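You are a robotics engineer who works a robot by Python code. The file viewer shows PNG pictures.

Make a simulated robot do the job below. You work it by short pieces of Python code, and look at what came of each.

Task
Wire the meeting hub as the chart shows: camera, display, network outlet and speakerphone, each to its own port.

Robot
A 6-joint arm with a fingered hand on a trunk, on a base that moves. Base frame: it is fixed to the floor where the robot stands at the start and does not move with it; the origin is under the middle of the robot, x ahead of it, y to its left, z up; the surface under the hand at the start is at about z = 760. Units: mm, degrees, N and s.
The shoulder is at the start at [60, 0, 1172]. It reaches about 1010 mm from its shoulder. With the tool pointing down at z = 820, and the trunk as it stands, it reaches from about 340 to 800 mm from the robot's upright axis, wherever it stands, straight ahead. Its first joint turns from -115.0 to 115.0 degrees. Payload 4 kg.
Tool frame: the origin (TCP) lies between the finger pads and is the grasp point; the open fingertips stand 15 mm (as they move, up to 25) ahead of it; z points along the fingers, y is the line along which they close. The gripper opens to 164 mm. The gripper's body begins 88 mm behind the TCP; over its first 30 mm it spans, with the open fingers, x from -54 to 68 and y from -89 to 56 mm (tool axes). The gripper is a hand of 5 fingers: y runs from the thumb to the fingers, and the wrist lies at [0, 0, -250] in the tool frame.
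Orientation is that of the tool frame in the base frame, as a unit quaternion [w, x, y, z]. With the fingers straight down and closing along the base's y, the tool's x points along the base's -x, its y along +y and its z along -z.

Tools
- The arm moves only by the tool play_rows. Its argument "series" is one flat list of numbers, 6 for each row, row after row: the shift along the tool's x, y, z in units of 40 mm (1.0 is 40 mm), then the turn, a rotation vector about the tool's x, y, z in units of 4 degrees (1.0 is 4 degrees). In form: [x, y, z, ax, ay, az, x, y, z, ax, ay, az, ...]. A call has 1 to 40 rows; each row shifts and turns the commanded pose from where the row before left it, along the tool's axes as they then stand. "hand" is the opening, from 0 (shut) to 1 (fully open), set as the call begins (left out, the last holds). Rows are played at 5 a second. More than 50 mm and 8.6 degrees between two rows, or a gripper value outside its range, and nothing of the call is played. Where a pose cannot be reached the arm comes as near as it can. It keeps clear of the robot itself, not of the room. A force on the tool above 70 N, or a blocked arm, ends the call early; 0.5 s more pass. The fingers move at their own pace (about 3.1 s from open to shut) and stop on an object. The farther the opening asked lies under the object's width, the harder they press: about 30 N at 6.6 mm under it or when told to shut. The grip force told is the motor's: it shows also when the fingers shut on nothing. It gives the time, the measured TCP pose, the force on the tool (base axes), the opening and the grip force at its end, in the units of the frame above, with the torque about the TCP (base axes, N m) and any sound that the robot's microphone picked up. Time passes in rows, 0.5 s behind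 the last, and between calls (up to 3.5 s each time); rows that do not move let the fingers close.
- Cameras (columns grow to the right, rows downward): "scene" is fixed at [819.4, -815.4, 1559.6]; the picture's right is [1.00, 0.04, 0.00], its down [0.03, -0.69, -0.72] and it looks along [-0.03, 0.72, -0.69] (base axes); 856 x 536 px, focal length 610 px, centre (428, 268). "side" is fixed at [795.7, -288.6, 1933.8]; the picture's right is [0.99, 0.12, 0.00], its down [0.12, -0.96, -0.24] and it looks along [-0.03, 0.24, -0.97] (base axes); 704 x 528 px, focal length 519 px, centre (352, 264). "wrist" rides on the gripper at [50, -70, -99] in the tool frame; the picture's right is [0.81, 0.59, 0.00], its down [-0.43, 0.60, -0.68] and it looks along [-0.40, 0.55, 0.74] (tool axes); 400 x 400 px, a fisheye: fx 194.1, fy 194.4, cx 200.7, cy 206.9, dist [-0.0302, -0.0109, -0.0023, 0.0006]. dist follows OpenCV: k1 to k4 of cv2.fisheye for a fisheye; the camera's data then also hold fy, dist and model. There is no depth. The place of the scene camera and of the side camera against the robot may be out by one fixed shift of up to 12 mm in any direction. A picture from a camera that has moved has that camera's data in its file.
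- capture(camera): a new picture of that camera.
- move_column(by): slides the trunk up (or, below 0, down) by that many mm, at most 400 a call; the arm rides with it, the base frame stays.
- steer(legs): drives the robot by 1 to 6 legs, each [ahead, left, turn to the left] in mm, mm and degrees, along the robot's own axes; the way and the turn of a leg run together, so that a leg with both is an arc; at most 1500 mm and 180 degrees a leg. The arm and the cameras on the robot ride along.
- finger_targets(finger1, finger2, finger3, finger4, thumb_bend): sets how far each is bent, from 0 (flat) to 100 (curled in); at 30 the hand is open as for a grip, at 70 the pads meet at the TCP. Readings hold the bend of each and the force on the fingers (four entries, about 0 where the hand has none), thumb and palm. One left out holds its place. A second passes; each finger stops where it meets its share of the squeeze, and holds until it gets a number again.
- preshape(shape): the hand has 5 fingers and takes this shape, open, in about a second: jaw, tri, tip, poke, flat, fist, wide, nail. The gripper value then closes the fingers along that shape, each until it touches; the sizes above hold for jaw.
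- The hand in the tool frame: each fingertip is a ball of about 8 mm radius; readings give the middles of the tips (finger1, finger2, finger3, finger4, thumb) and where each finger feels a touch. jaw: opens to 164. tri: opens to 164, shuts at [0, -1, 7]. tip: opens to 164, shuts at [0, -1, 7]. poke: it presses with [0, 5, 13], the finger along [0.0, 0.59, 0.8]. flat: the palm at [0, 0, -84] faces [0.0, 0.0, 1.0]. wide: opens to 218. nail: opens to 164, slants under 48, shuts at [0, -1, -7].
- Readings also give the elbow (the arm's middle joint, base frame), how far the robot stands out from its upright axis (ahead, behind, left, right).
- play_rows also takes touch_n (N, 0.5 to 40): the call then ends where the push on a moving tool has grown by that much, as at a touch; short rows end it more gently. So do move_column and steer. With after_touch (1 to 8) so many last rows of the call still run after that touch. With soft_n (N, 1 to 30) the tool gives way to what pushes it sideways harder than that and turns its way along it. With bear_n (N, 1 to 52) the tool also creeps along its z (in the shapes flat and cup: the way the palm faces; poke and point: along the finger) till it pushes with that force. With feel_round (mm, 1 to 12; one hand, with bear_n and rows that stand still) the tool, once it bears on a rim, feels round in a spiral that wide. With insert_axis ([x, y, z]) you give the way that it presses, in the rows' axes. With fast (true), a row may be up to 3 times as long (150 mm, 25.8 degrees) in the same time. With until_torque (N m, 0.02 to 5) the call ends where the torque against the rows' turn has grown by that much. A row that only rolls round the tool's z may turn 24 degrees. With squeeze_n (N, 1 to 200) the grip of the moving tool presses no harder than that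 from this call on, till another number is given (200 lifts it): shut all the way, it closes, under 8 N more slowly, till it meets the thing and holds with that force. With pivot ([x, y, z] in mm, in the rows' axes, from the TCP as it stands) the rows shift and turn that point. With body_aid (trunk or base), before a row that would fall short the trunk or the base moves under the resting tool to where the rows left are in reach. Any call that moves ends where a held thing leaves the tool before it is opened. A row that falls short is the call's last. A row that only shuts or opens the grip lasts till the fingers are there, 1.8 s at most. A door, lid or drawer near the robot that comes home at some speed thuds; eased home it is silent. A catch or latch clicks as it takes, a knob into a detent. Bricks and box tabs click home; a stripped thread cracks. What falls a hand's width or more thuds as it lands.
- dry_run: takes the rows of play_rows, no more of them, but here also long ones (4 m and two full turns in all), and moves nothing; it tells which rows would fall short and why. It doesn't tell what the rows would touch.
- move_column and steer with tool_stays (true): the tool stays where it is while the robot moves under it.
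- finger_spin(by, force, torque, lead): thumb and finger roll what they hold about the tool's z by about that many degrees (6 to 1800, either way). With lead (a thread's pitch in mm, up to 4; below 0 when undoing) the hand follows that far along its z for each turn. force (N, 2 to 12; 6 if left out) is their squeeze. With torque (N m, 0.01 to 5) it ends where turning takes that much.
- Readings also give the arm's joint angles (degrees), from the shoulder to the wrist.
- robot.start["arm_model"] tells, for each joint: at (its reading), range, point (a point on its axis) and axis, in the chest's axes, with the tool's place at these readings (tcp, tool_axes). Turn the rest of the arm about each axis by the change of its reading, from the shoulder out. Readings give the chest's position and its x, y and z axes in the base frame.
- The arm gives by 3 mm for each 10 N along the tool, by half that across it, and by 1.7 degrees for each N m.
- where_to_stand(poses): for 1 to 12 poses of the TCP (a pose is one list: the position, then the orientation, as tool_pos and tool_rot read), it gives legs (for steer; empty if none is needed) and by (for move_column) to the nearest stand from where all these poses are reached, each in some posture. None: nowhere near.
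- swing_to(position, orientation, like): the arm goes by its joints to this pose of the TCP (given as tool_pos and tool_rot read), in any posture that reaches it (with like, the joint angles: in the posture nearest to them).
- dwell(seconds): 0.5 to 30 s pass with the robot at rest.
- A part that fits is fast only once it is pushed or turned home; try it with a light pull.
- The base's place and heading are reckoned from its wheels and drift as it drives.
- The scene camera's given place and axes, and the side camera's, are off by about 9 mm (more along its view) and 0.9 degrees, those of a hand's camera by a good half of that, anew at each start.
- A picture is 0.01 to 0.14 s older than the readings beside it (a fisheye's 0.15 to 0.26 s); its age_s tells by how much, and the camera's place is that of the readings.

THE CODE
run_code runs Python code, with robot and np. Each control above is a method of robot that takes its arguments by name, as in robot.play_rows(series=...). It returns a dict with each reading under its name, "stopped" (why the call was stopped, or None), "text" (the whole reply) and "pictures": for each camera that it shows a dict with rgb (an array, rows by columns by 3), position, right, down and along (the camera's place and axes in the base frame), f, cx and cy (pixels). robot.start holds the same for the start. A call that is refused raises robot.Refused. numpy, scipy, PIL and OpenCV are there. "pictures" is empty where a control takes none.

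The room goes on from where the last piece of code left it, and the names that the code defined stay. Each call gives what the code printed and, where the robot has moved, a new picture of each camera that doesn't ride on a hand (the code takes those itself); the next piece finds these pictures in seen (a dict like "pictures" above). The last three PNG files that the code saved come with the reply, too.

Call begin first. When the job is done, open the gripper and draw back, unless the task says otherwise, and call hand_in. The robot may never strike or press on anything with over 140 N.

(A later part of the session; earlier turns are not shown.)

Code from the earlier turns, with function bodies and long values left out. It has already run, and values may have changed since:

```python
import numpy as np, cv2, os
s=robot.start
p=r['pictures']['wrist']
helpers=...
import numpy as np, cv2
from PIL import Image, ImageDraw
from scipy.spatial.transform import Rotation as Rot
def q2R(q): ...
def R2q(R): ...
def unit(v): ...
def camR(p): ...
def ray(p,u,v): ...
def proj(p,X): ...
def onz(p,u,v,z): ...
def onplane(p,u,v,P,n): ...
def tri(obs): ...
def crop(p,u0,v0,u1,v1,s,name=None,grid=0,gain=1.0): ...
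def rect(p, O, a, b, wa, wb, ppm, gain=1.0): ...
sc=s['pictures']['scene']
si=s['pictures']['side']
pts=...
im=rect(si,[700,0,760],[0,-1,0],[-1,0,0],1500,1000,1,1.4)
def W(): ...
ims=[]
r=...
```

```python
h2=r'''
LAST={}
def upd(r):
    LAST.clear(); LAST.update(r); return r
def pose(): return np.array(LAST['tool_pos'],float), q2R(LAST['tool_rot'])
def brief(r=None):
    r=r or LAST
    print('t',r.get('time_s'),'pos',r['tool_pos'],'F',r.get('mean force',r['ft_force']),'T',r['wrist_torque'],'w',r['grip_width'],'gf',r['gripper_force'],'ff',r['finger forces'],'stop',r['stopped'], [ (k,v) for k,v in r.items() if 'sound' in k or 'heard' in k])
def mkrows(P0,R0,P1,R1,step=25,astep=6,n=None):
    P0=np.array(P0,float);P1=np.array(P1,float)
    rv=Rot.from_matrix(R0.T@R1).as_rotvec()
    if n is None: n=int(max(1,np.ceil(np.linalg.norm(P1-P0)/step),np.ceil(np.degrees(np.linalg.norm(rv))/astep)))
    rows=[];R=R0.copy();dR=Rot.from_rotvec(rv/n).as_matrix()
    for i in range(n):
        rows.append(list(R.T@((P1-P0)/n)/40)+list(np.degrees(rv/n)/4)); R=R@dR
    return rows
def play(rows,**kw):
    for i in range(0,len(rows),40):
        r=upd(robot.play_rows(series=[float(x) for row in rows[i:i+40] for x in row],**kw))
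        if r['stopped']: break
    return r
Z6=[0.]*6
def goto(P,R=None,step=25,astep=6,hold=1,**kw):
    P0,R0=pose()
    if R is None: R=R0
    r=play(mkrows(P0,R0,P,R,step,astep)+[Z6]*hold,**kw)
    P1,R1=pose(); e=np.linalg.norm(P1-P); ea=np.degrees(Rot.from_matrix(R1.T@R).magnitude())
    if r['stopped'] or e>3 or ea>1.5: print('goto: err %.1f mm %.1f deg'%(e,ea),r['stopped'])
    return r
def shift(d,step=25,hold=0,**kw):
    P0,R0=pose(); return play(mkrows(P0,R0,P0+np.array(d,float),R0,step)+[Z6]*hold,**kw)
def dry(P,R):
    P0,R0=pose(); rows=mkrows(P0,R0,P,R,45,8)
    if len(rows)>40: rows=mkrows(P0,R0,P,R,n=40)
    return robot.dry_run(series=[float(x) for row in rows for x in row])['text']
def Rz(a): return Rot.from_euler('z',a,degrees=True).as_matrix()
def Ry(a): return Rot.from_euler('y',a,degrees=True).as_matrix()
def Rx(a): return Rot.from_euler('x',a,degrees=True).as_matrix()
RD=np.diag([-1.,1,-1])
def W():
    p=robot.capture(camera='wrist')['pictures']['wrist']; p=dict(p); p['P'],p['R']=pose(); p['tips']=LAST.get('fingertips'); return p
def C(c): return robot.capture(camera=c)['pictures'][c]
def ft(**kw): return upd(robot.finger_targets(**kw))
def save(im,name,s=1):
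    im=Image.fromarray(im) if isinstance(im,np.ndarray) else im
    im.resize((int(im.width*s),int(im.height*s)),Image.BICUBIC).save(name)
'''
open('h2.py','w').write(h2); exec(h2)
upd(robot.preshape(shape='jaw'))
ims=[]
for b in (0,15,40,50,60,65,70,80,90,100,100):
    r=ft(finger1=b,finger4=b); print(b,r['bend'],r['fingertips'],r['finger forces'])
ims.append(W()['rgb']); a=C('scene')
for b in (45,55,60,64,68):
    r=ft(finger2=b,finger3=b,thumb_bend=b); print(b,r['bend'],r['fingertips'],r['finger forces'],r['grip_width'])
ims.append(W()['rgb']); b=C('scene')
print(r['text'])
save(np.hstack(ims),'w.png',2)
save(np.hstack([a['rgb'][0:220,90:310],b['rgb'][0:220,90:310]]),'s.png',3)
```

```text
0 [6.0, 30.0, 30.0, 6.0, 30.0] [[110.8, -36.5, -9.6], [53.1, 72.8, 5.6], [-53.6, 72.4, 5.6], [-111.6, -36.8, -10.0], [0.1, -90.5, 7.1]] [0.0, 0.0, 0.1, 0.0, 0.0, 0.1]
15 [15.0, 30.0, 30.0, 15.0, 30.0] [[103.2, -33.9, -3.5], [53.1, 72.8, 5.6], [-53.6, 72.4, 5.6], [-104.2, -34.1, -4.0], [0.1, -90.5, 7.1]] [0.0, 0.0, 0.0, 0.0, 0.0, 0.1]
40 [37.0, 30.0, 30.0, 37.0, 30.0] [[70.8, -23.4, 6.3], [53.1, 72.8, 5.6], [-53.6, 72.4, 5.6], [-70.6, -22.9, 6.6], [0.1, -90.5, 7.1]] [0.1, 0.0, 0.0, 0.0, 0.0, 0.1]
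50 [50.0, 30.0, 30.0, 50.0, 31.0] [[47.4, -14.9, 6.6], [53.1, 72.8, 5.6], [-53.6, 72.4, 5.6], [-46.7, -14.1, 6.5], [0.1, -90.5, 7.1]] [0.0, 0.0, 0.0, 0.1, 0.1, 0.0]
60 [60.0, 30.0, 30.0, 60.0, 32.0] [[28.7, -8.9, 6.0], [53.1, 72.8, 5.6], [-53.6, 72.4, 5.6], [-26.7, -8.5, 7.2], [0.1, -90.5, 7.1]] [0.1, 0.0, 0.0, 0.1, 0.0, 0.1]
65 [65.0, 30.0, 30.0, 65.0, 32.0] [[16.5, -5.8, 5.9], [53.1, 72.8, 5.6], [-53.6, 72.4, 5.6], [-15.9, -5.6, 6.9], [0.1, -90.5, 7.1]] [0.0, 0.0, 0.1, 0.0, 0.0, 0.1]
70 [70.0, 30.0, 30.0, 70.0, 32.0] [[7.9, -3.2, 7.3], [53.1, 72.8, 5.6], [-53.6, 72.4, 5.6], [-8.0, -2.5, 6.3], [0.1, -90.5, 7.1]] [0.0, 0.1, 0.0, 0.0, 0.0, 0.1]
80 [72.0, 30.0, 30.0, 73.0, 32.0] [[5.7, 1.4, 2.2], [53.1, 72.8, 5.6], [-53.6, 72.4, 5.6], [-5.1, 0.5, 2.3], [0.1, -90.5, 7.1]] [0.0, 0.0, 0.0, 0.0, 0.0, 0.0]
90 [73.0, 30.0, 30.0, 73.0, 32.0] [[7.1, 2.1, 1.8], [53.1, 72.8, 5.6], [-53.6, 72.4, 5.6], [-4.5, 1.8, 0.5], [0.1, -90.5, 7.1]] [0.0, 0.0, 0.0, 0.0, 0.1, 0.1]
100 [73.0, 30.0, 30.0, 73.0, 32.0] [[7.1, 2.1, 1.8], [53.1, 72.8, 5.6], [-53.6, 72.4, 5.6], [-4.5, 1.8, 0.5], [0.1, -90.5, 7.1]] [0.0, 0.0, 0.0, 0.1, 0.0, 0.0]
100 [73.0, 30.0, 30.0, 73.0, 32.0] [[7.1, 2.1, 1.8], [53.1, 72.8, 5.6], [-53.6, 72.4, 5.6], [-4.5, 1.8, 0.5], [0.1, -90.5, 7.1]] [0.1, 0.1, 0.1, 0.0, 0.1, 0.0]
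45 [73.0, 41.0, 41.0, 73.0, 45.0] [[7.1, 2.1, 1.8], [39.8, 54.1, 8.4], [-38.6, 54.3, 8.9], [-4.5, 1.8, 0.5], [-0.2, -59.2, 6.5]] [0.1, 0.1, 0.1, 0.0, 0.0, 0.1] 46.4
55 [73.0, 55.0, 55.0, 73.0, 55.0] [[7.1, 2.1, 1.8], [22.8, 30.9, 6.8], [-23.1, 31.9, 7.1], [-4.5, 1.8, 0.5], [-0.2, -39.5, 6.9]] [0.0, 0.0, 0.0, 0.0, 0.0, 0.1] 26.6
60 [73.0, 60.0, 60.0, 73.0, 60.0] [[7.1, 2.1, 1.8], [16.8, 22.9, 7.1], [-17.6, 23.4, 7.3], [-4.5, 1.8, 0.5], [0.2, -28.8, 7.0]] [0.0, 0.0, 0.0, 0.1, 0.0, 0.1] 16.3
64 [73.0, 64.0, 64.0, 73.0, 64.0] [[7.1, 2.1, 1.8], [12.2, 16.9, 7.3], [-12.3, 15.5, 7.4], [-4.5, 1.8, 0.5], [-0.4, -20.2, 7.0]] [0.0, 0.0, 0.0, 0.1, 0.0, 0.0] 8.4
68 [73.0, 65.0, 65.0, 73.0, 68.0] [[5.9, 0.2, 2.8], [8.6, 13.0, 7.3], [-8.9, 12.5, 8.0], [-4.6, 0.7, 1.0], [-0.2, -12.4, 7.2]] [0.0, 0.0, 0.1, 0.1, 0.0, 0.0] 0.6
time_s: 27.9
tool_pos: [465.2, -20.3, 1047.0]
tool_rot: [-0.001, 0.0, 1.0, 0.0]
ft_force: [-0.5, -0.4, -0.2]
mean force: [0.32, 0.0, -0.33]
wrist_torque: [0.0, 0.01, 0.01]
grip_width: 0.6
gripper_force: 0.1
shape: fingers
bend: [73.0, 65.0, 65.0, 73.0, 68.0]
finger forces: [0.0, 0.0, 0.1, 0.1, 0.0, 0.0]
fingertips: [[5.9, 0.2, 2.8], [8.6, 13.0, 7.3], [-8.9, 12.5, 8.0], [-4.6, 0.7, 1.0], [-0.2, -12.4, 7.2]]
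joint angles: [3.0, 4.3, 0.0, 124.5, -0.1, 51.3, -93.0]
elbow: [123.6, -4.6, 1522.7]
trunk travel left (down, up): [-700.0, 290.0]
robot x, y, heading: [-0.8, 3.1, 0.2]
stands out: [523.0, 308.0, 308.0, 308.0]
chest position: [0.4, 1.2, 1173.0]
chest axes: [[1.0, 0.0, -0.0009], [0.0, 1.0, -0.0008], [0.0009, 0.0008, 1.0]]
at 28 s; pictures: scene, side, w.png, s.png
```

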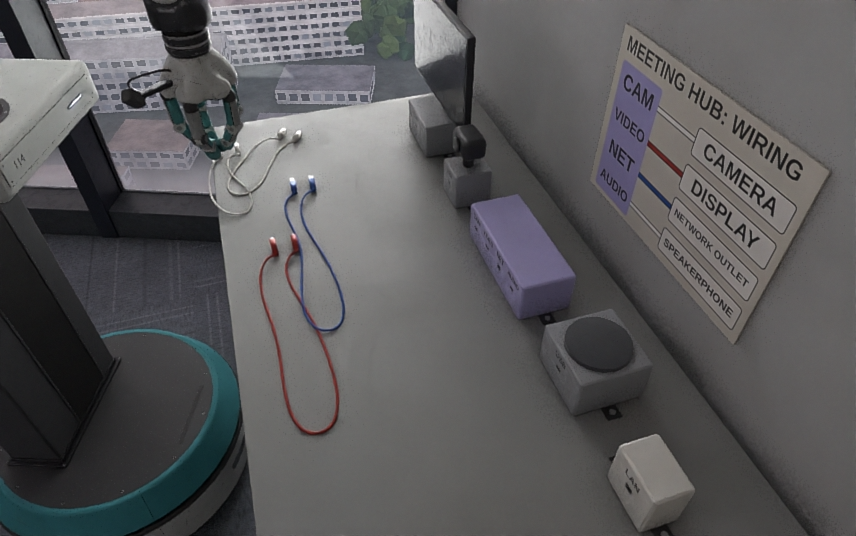

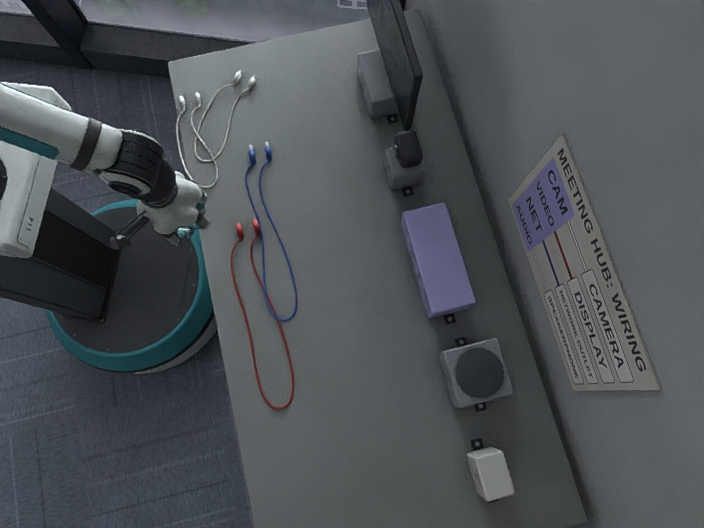

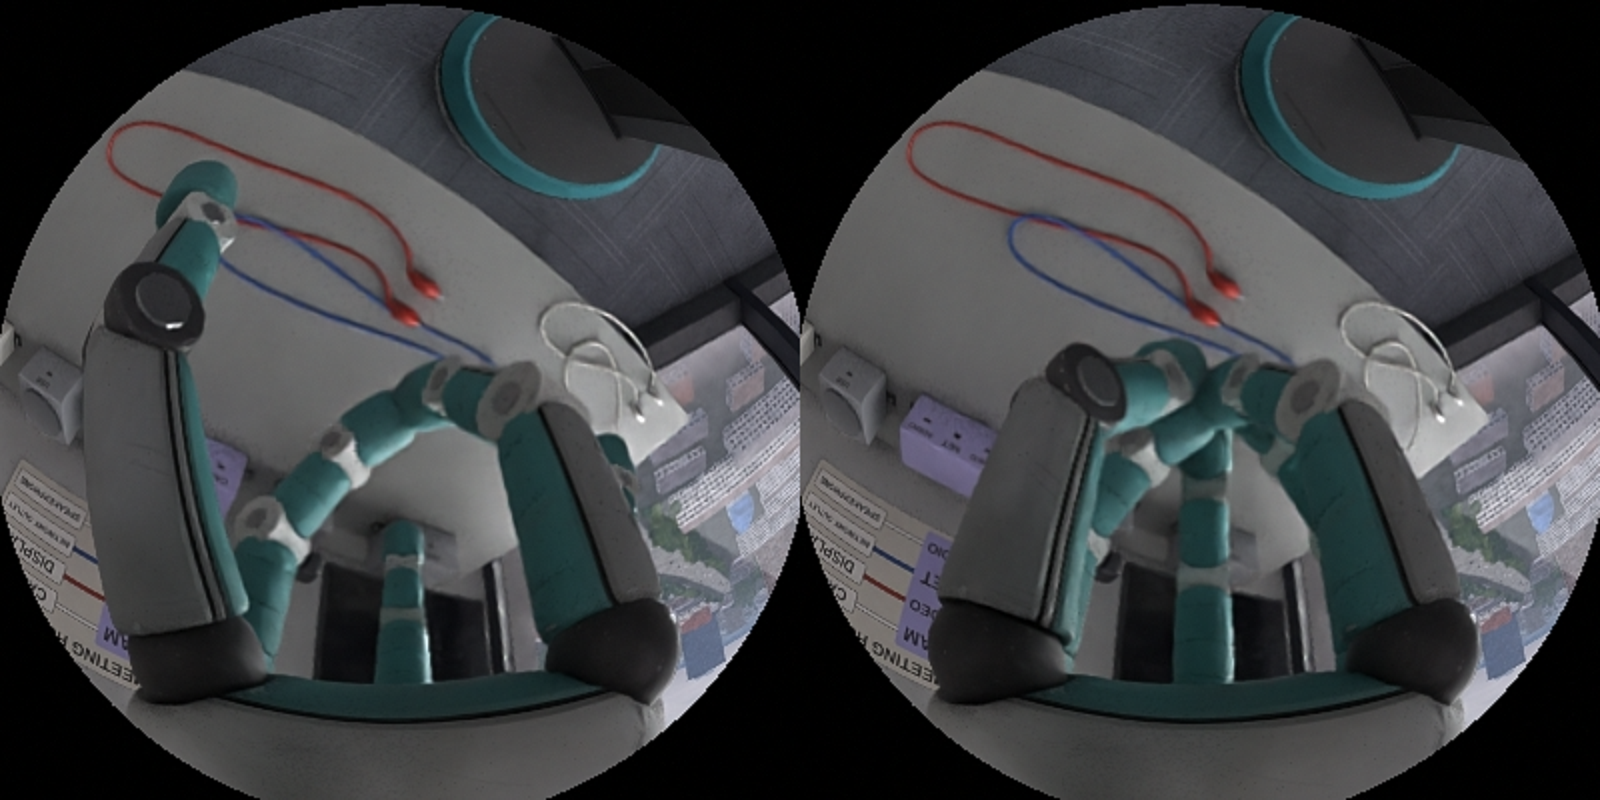

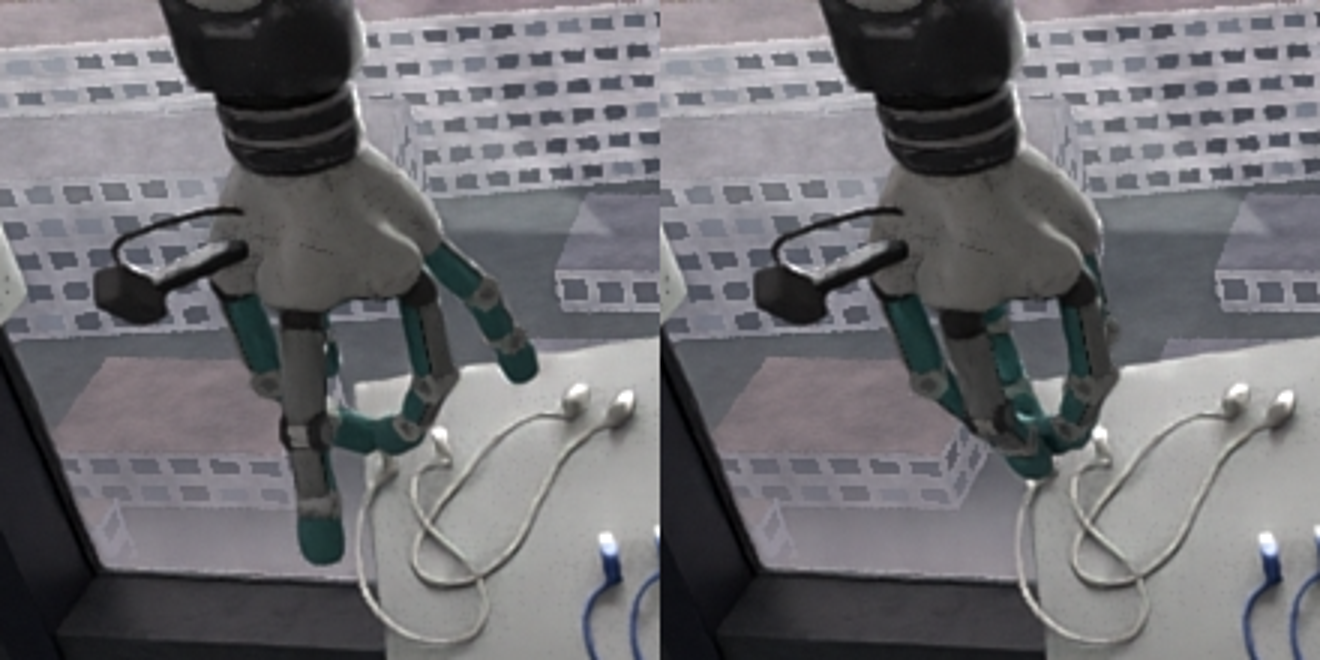

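```python
upd(robot.preshape(shape='jaw'))
r=play([Z6]*8,hand=1.0); print(r['bend'])
ims=[];ss=[]
for b in (60,70,75,80,85,90,100,100):
    r=ft(finger4=b); print(b,r['bend'],r['fingertips'][3],r['finger forces'])
ims.append(W()['rgb']); ss.append(C('scene')['rgb'][0:220,90:310])
for b in (60,70,80,90,100,100):
    r=ft(finger1=b); print(b,r['bend'],r['fingertips'],r['finger forces'])
ims.append(W()['rgb']); ss.append(C('scene')['rgb'][0:220,90:310])
save(np.hstack(ims),'w.png',2)
save(np.hstack(ss),'s.png',3)
```

```text
[30.0, 30.0, 30.0, 30.0, 30.0]
60 [30.0, 30.0, 30.0, 55.0, 30.0] [-35.5, -10.9, 11.6] [0.0, 0.0, 0.1, 0.1, 0.0, 0.1]
70 [30.0, 30.0, 30.0, 67.0, 31.0] [-10.9, -3.5, 8.1] [0.0, 0.0, 0.0, 0.0, 0.0, 0.1]
75 [30.0, 30.0, 30.0, 75.0, 31.0] [1.3, 0.0, 0.2] [0.0, 0.0, 0.0, 0.1, 0.0, 0.1]
80 [30.0, 30.0, 30.0, 80.0, 31.0] [8.0, 3.1, -7.6] [0.1, 0.1, 0.0, 0.0, 0.0, 0.1]
85 [30.0, 30.0, 30.0, 85.0, 31.0] [13.5, 4.5, -17.0] [0.1, 0.0, 0.1, 0.0, 0.0, 0.1]
90 [30.0, 30.0, 30.0, 90.0, 32.0] [17.6, 6.2, -26.3] [0.0, 0.0, 0.0, 0.0, 0.0, 0.0]
100 [30.0, 30.0, 30.0, 99.0, 32.0] [21.2, 7.2, -44.3] [0.0, 0.0, 0.1, 0.0, 0.1, 0.1]
100 [30.0, 30.0, 30.0, 100.0, 32.0] [19.9, 7.0, -45.9] [0.0, 0.1, 0.0, 0.0, 0.1, 0.0]
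60 [55.0, 30.0, 30.0, 100.0, 32.0] [[33.9, -11.8, 10.8], [52.7, 72.9, 7.3], [-53.5, 72.9, 6.7], [19.9, 7.0, -45.9], [-0.1, -89.8, 7.4]] [0.1, 0.0, 0.0, 0.1, 0.0, 0.1]
70 [68.0, 30.0, 30.0, 100.0, 32.0] [[11.5, -4.1, 7.4], [52.7, 72.9, 7.3], [-53.5, 72.9, 6.7], [19.9, 7.0, -45.9], [-0.1, -89.8, 7.4]] [0.1, 0.1, 0.0, 0.0, 0.1, 0.0]
80 [80.0, 30.0, 30.0, 100.0, 32.0] [[-8.3, 3.1, -8.5], [52.7, 72.9, 7.3], [-53.5, 72.9, 6.7], [19.9, 7.0, -45.9], [-0.1, -89.8, 7.4]] [0.1, 0.0, 0.0, 0.1, 0.1, 0.0]
90 [87.0, 30.0, 30.0, 100.0, 32.0] [[-14.2, 4.8, -21.6], [52.7, 72.9, 7.3], [-53.5, 72.9, 6.7], [19.8, 6.4, -48.2], [-0.1, -89.8, 7.4]] [0.0, 0.1, 0.0, 0.0, 0.0, 0.0]
100 [89.0, 30.0, 30.0, 100.0, 32.0] [[-14.4, 5.4, -26.2], [52.7, 72.9, 7.3], [-53.5, 72.9, 6.7], [20.6, 7.9, -50.4], [-0.1, -89.8, 7.4]] [0.1, 0.0, 0.0, 0.0, 0.0, 0.0]
100 [90.0, 30.0, 30.0, 100.0, 32.0] [[-13.5, 5.7, -27.9], [52.7, 72.9, 7.3], [-53.5, 72.9, 6.7], [21.1, 7.3, -51.9], [-0.1, -89.8, 7.4]] [0.0, 0.0, 0.1, 0.1, 0.0, 0.0]
at 45 s; pictures: scene, side, w.png, s.png
```

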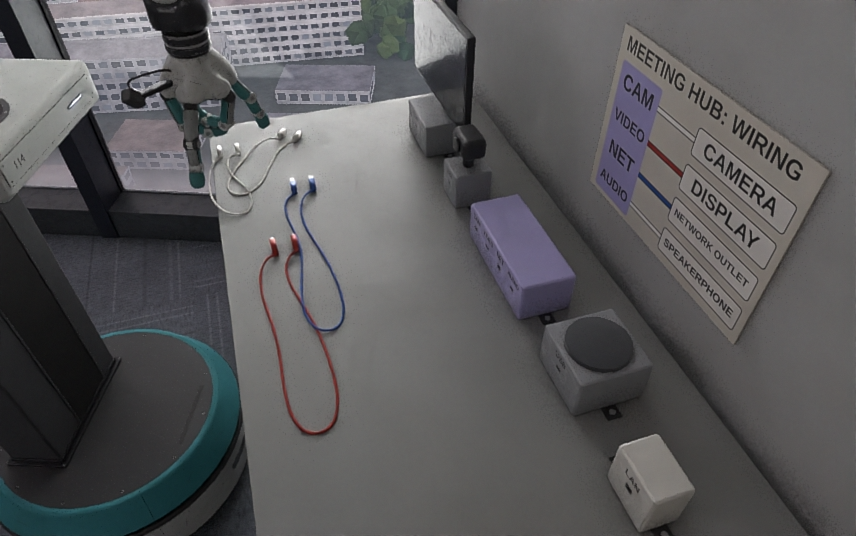

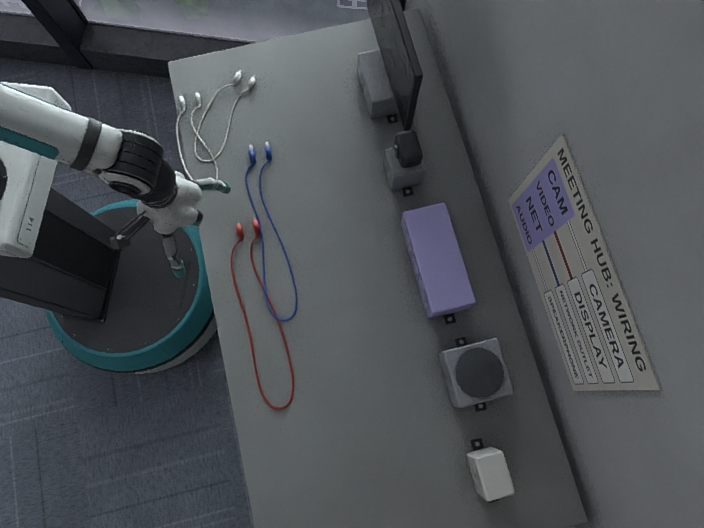

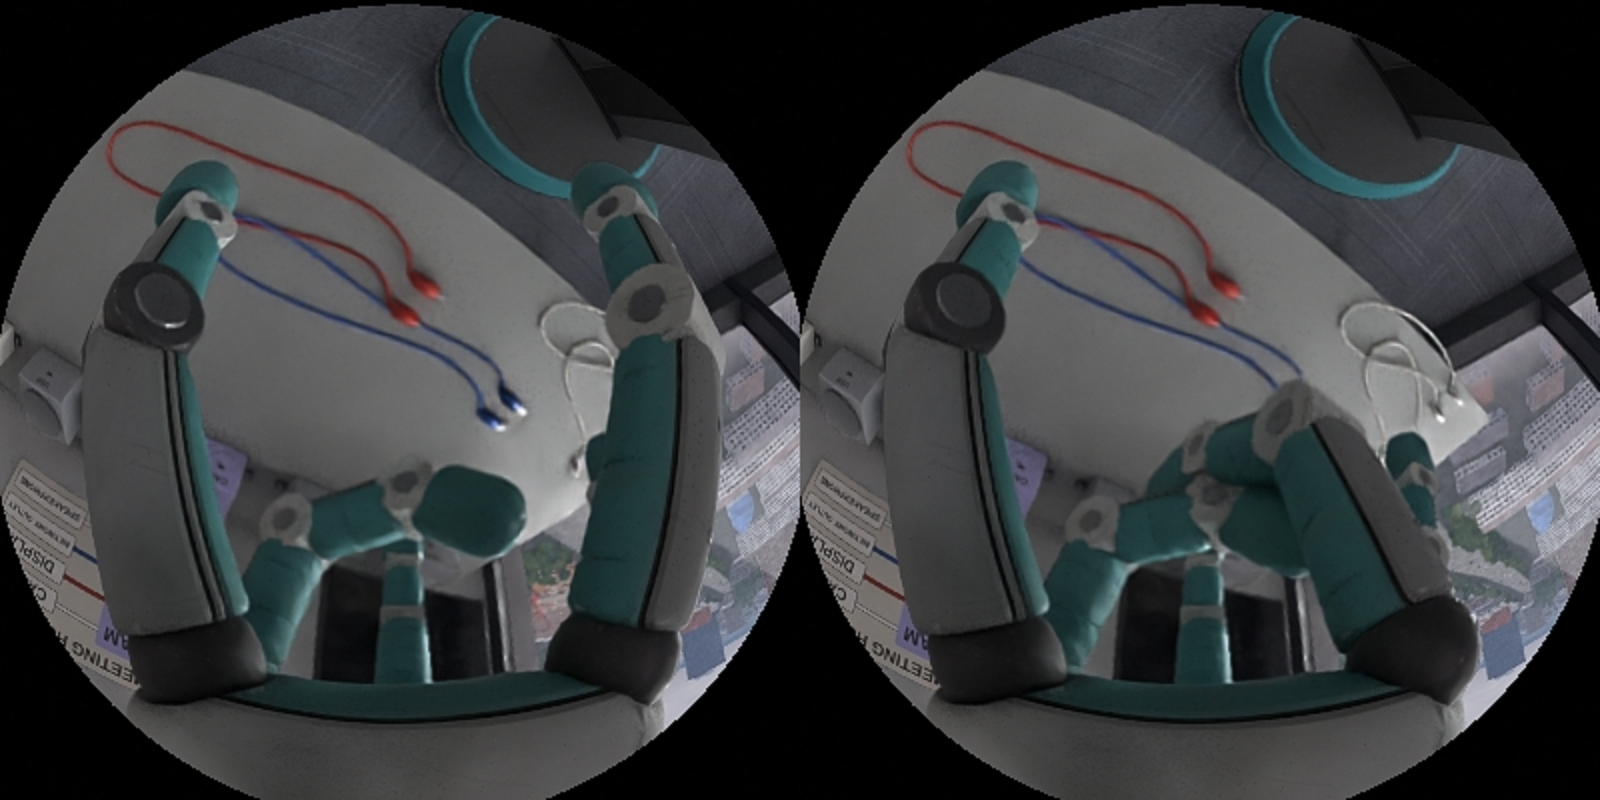

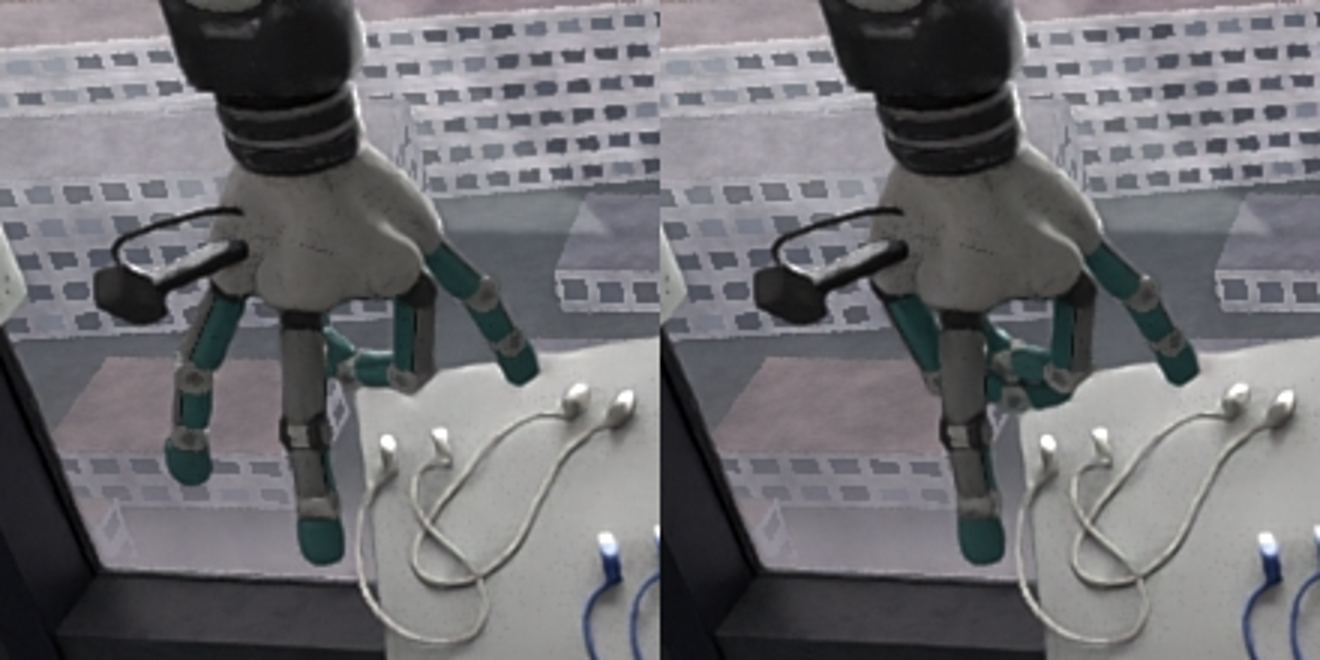

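```python
ft(finger1=60);ft(finger1=10);ft(finger4=60);ft(finger4=10)
r=ft(finger1=0,finger2=0,finger3=0,finger4=0,thumb_bend=0);r=ft(finger1=0,finger2=0,finger3=0,finger4=0,thumb_bend=0);print(r['fingertips'])
V={}
goto([515,75,860],Rz(0)@RD); brief()
V['r1']=W()
goto([520,85,805]); brief()
V['r2']=W()
save(np.hstack([V['r1']['rgb'],V['r2']['rgb']]),'w.png',2)
u,v=proj(V['r2'],[510,50,765]).astype(int)
crop(V['r2'],u-80,v-80,u+80,v+80,7,'c.png',10,1.3)
```

```text
[[110.2, -35.8, -9.5], [69.4, 95.5, -10.4], [-67.7, 92.8, -9.0], [-111.6, -35.6, -10.0], [-0.5, -119.2, -13.3]]
t 54.4 pos [514.9, 74.3, 860.8] F [0.6, -0.8, -0.4] T [-0.03, 0.01, 0.0] w 123.0 gf 0.1 ff [0.1, 0.1, 0.0, 0.0, 0.0, 0.0] stop None []
goto: err 4.0 mm 0.0 deg None
t 55.5 pos [522.9, 82.3, 805.6] F [0.3, -0.8, 0.7] T [0.02, 0.04, -0.04] w 123.0 gf 0.0 ff [0.0, 0.1, 0.1, 0.0, 0.0, 0.0] stop None []
at 55 s; pictures: scene, side, w.png, c.png
```

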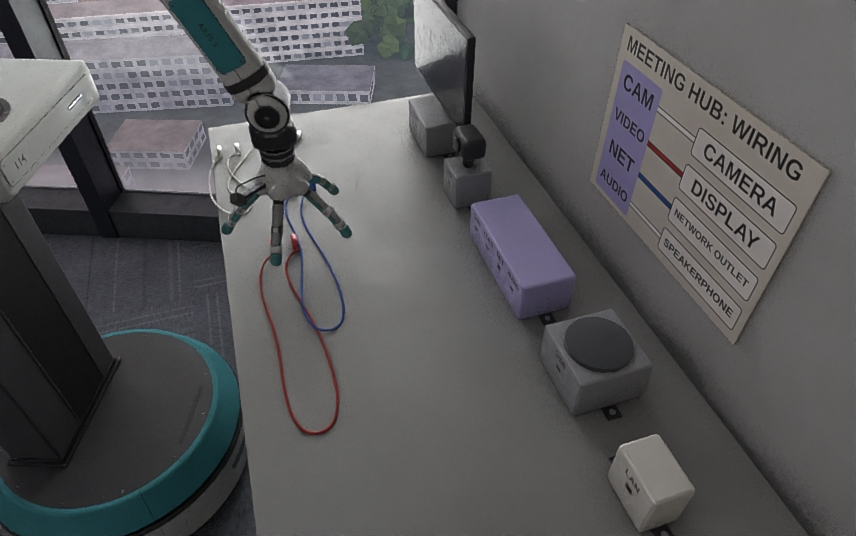

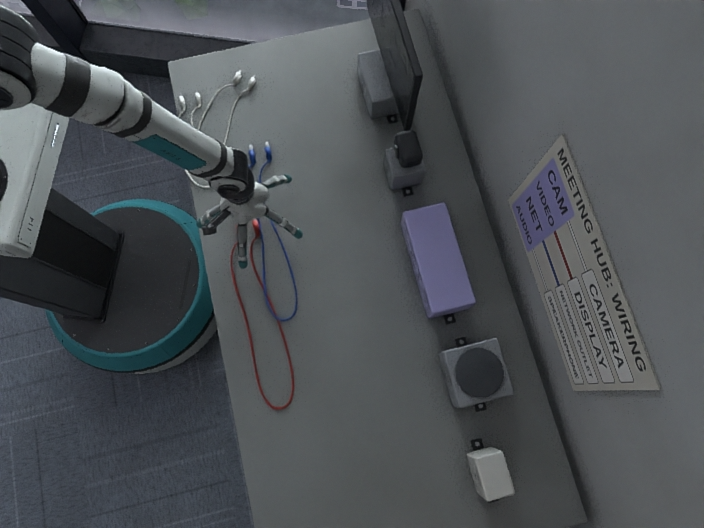

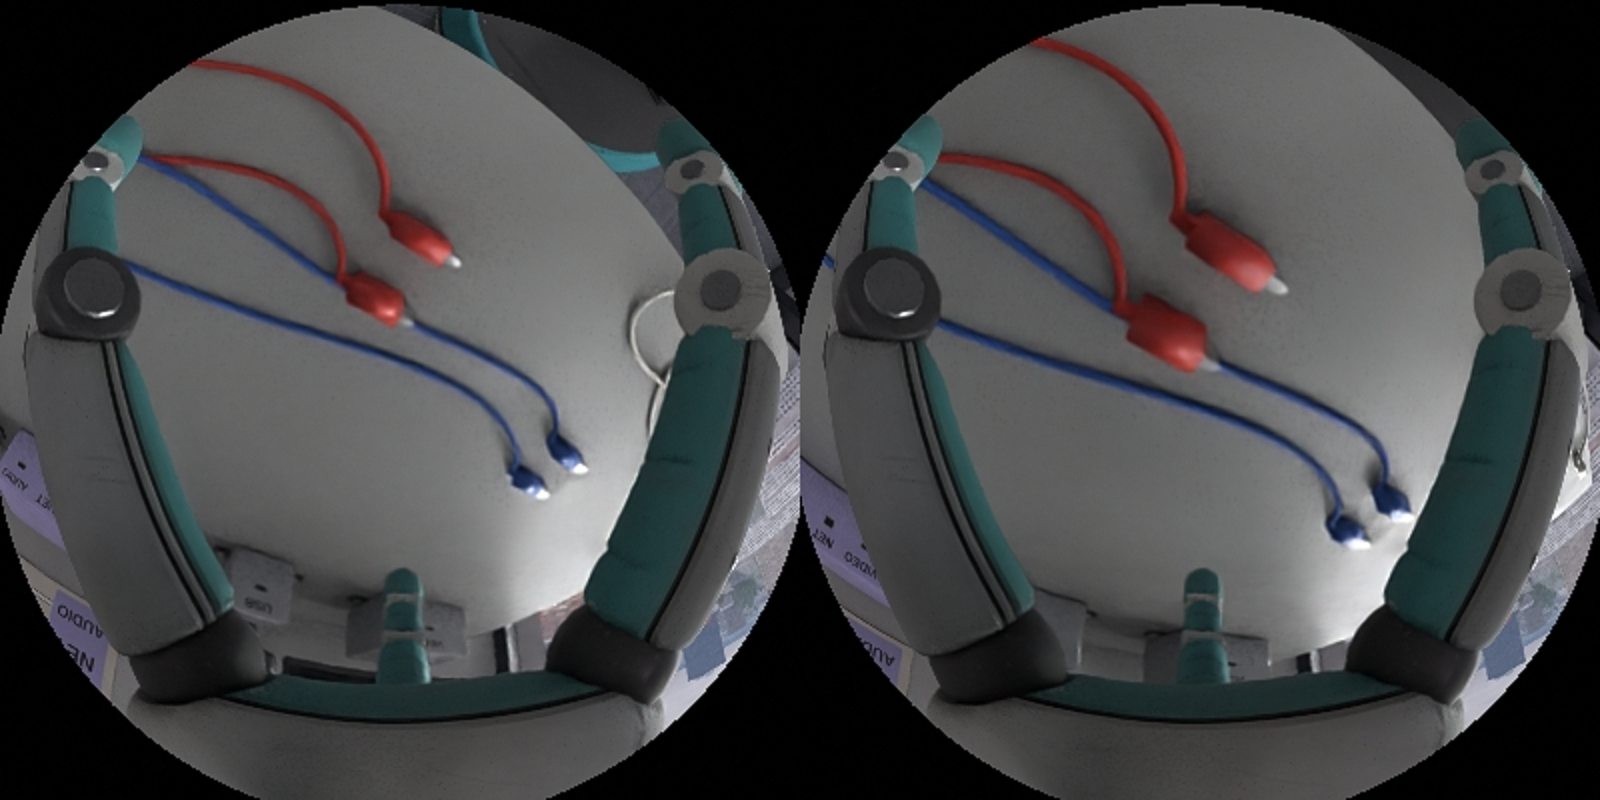

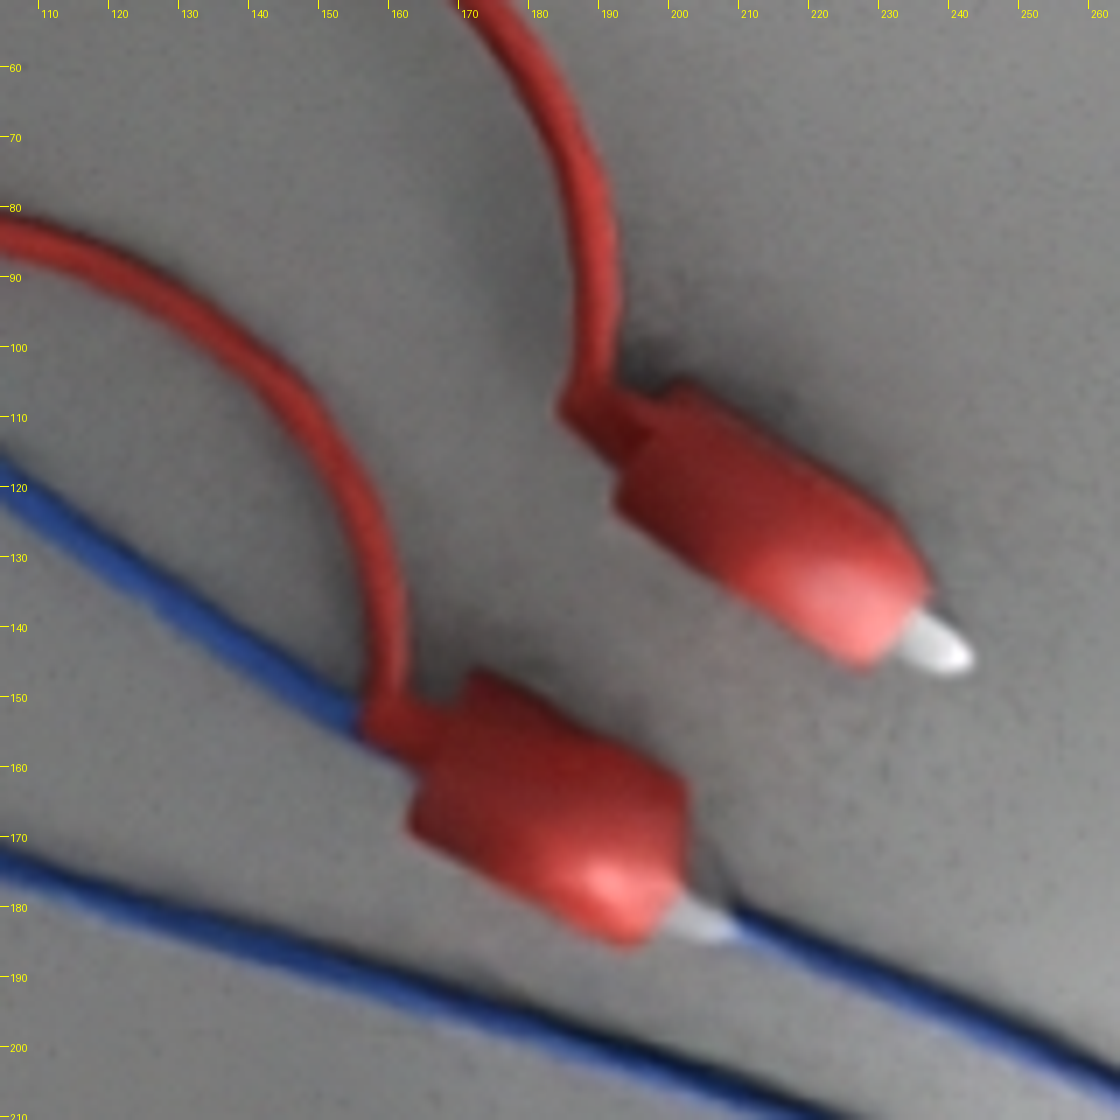

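```python
r=upd(robot.dwell(seconds=1)); print(r['text'])
h3=r'''
CAMT=np.array([50,-70,-99.]); CR=unit([0.809,0.5876,0])
def viewpose(cam,heading,tilt):
    # camera at cam, looking (horizontally) along heading; tilt = extra lean of the hand toward the camera side
    R=Rz(heading-54.0)@RD@Rot.from_rotvec(-np.radians(tilt)*CR).as_matrix()
    return np.array(cam,float)-R@CAMT,R
def lowest(P,R):
    return min((P+R@np.array(t))[2]-8 for t in LAST['fingertips'])
'''
open('h3.py','w').write(h3); exec(h3)
P,R=viewpose([385,5,850],20,30); print(P,R,R@unit([-0.4,.55,.74]),lowest(P,R)); print(dry(P,R))
```

```text
time_s: 56.5
tool_pos: [522.6, 82.8, 805.7]
tool_rot: [-0.001, 0.0, 1.0, 0.0]
ft_force: [0.7, -0.3, 0.4]
mean force: [-0.14, 0.05, 0.04]
wrist_torque: [-0.03, 0.0, -0.05]
grip_width: 123.0
gripper_force: 0.0
shape: fingers
bend: [8.0, 3.0, 9.0, 2.0, 0.0]
finger forces: [0.0, 0.0, 0.0, 0.0, 0.0, 0.1]
fingertips: [[110.2, -35.8, -9.5], [69.4, 95.5, -10.4], [-67.7, 92.8, -9.0], [-111.6, -35.6, -10.0], [0.2, -118.0, -13.4]]
joint angles: [-10.2, 42.0, 0.0, 113.6, -0.1, 24.4, -79.7]
elbow: [322.5, 49.5, 1406.9]
trunk travel left (down, up): [-700.0, 290.0]
robot x, y, heading: [-0.8, 3.1, 0.2]
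stands out: [646.0, 308.0, 308.0, 308.0]
chest position: [2.2, 1.8, 1173.0]
chest axes: [[1.0, 0.0, -0.0016], [0.0, 1.0, -0.0012], [0.0016, 0.0012, 1.0]]
[501.28  48.07 807.27] [[-0.76  0.46  0.47]
 [ 0.59  0.79  0.17]
 [-0.29  0.4  -0.87]] [ 0.9   0.33 -0.3 ] 760.6373938366863
would fall short: row 4, 5, 6 (row 4: joint 6 at its end (1 is at the shoulder); short by 4.0 mm and 4.0 degrees; another posture of the arm reaches the last pose; with body_aid the robot looks for a place from which the rows are in reach)
fingertips at the last pose, as now bent (base frame): [[395.0, 85.0, 767.0], [485.0, 164.0, 834.0], [589.0, 83.0, 872.0], [562.0, -45.0, 833.0], [439.0, -45.0, 769.0]]
at 56 s; pictures: scene, side
```

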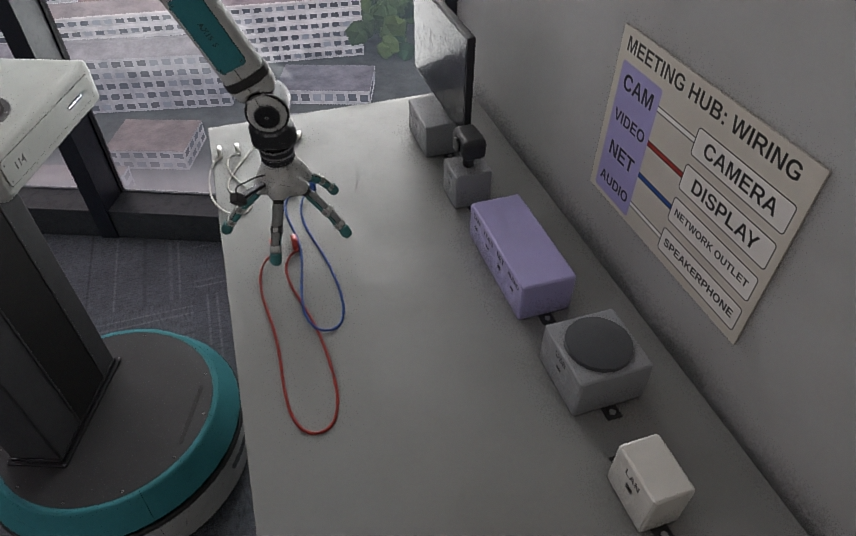

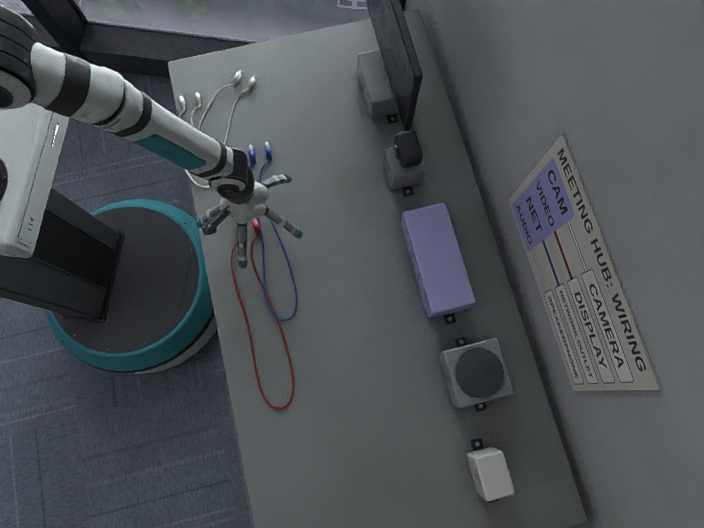

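```python
goto([520,85,900])
r=upd(robot.move_column(by=-200,tool_stays=True)); print(r['text'])
P,R=viewpose([390,5,870],20,25); print(P,lowest(P,R)); print(dry(P,R))
```

```text
time_s: 61.3
tool_pos: [517.8, 86.4, 900.1]
tool_rot: [0.0, 0.0, 1.0, 0.0]
ft_force: [-1.0, -0.9, -0.8]
wrist_torque: [0.01, -0.02, -0.03]
grip_width: 123.0
gripper_force: 0.1
shape: fingers
bend: [8.0, 3.0, 9.0, 2.0, 0.0]
finger forces: [0.1, 0.0, 0.0, 0.0, 0.0, 0.0]
fingertips: [[110.2, -35.8, -9.5], [69.4, 95.5, -10.4], [-67.7, 92.8, -9.0], [-111.6, -35.6, -10.0], [0.2, -118.0, -13.4]]
joint angles: [-10.7, 9.0, 0.0, 110.1, -0.1, 60.8, -79.3]
elbow: [149.7, 18.1, 1312.8]
trunk travel left (down, up): [-500.0, 490.0]
robot x, y, heading: [-0.8, 3.1, 0.2]
stands out: [643.0, 308.0, 308.0, 308.0]
chest position: [1.2, 1.6, 972.3]
chest axes: [[1.0, 0.0, -0.001], [0.0, 1.0, -0.0011], [0.001, 0.0011, 1.0]]
[502.34  46.63 816.63] 777.6284756733037
every row is in reach
fingertips at the last pose, as now bent (base frame): [[396.0, 81.0, 785.0], [492.0, 162.0, 841.0], [598.0, 82.0, 873.0], [568.0, -47.0, 841.0], [441.0, -49.0, 787.0]]
at 61 s; pictures: scene, side
```

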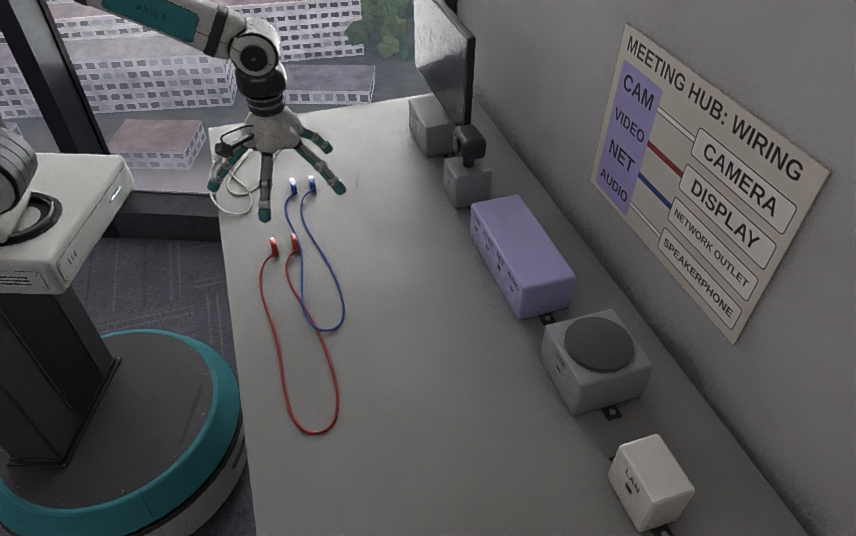

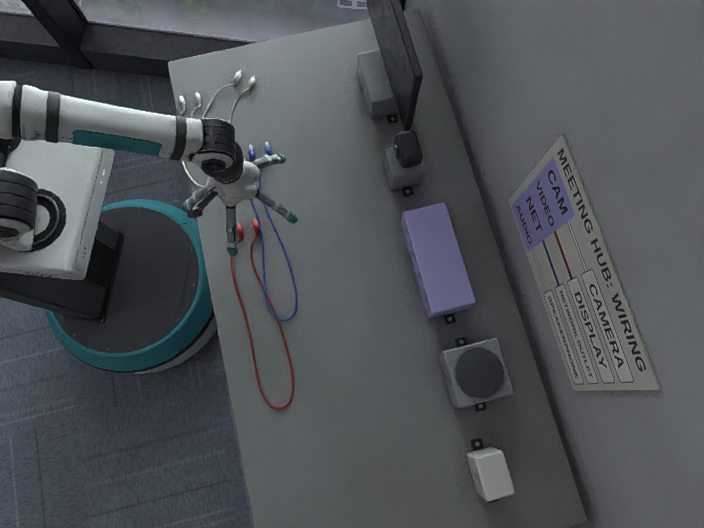

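```python
goto(P+[0,0,50],R); goto(P,R,hold=3); brief()
V['r3']=W()
u,v=proj(V['r3'],[500,50,775]).astype(int)
crop(V['r3'],u-70,v-60,u+70,v+60,8,'c.png',10,1.3)
save(V['r3']['rgb'],'w.png',2)
```

```text
t 64.5 pos [502.6, 44.8, 817.1] F [-0.15, -0.04, -0.01] T [-0.02, 0.01, 0.02] w 123.0 gf 0.0 ff [0.1, 0.1, 0.0, 0.0, 0.1, 0.1] stop None []
at 64 s; pictures: scene, side, c.png, w.png
```

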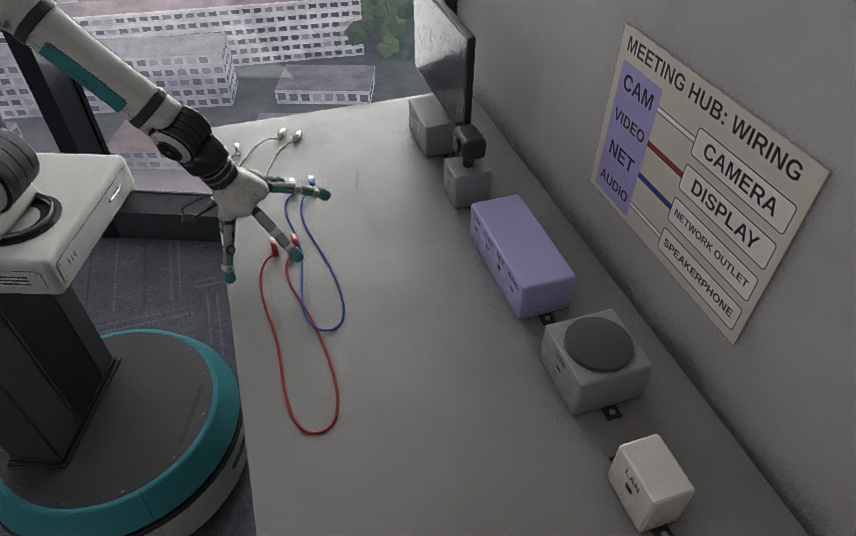

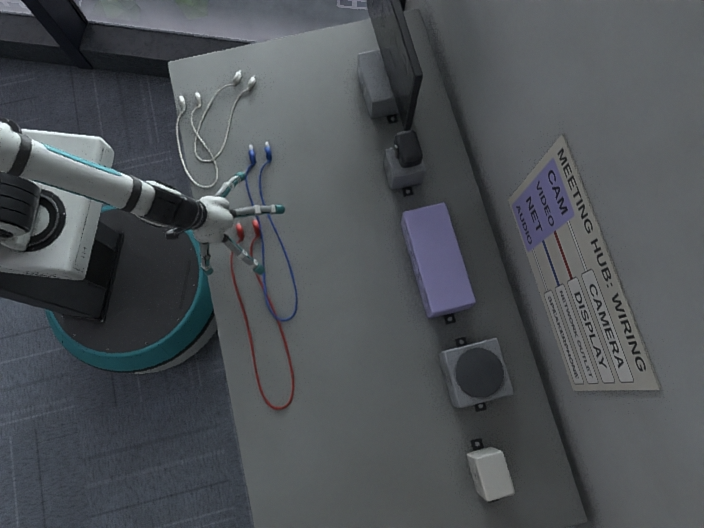

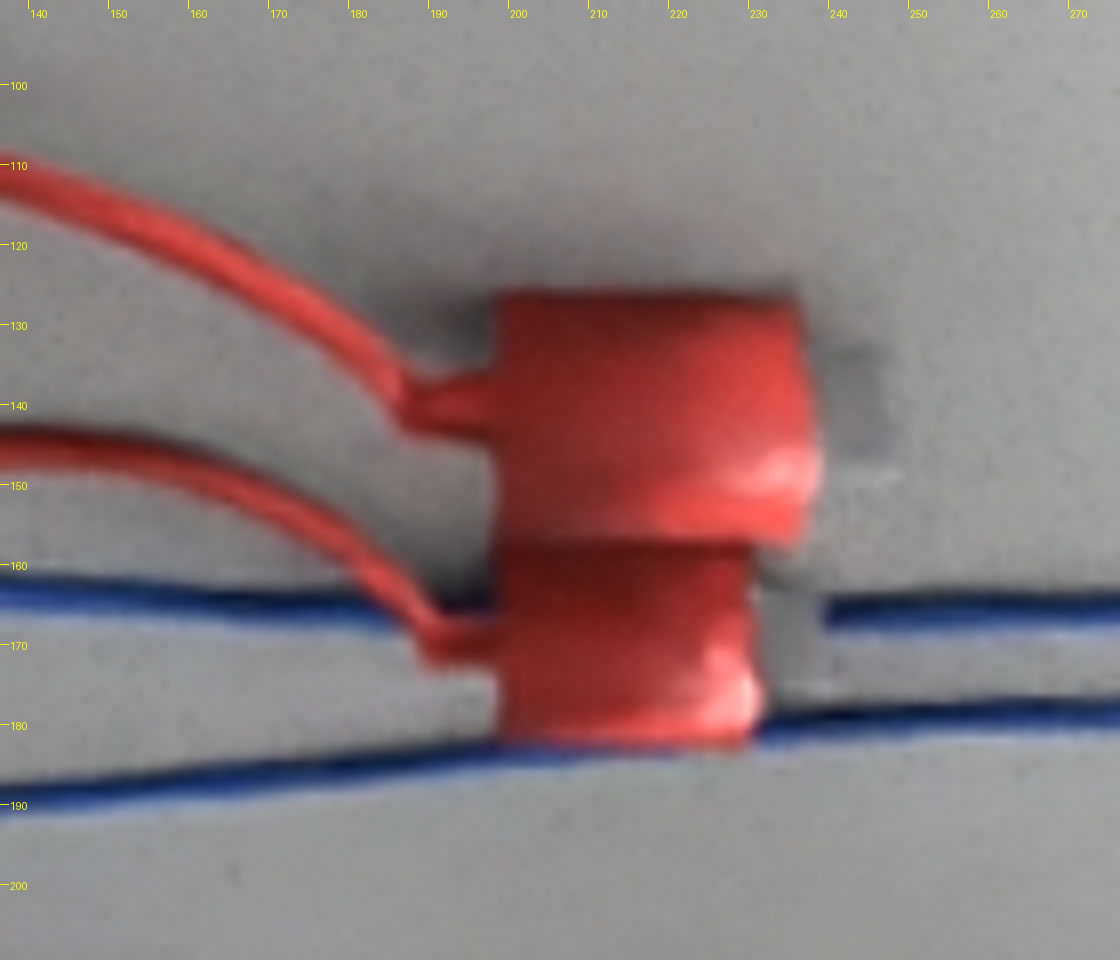

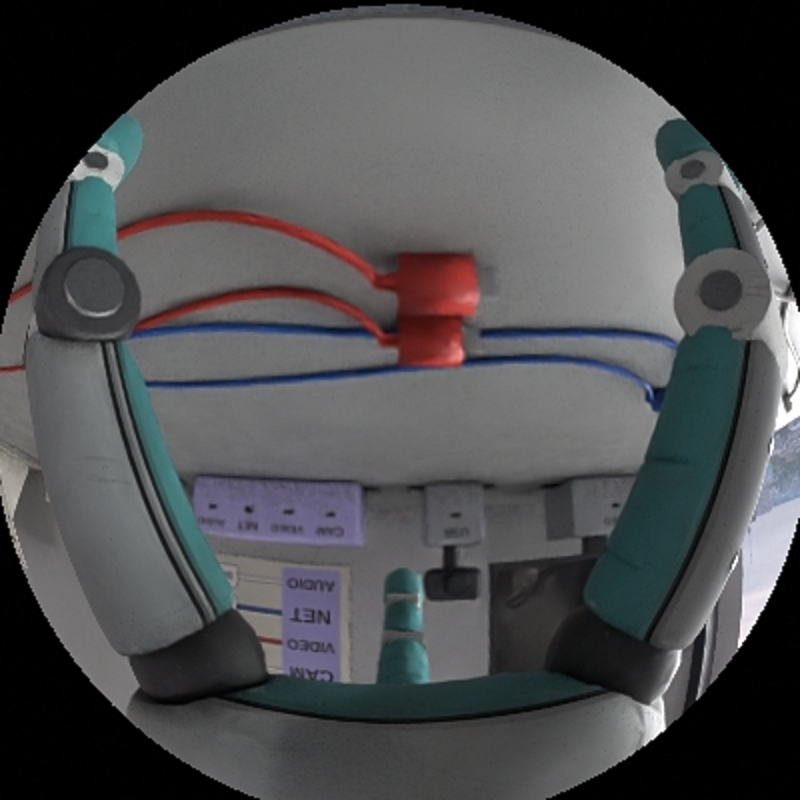

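```python
def look(name,cam,heading,tilt,via=50):
    P,R=viewpose(cam,heading,tilt); 
    assert lowest(P,R)>772,lowest(P,R)
    if via:
        P0,R0=pose(); zt=max(P0[2],P[2]+via)
        if zt>P0[2]+2: goto([P0[0],P0[1],zt])
        t=dry([P[0],P[1],zt],R)
        if 'every row' not in t: print(t); return None
        goto([P[0],P[1],zt],R)
    goto(P,R,hold=4); V[name]=W(); return V[name]
def cz(p,X,h=60,s=5,gain=1.3):
    u,v=proj(p,X).astype(int); u=int(np.clip(u,h,p['rgb'].shape[1]-h)); v=int(np.clip(v,h,p['rgb'].shape[0]-h))
    return np.array(crop(p,u-h,v-h,u+h,v+h,s,None,10,gain))
p=look('b1',[400,215,870],20,25); a=cz(p,[500,245,775],50,7)
p=look('b2',[490,215,895],54,0); b=cz(p,[500,245,775],50,7)
save(np.hstack([a,b]),'c.png')
save(np.hstack([V['b1']['rgb'],V['b2']['rgb']]),'w.png',2)
```

```text
goto: err 3.2 mm 0.0 deg None
goto: err 5.6 mm 0.3 deg None
goto: err 3.2 mm 0.3 deg None
at 73 s; pictures: scene, side, c.png, w.png
```

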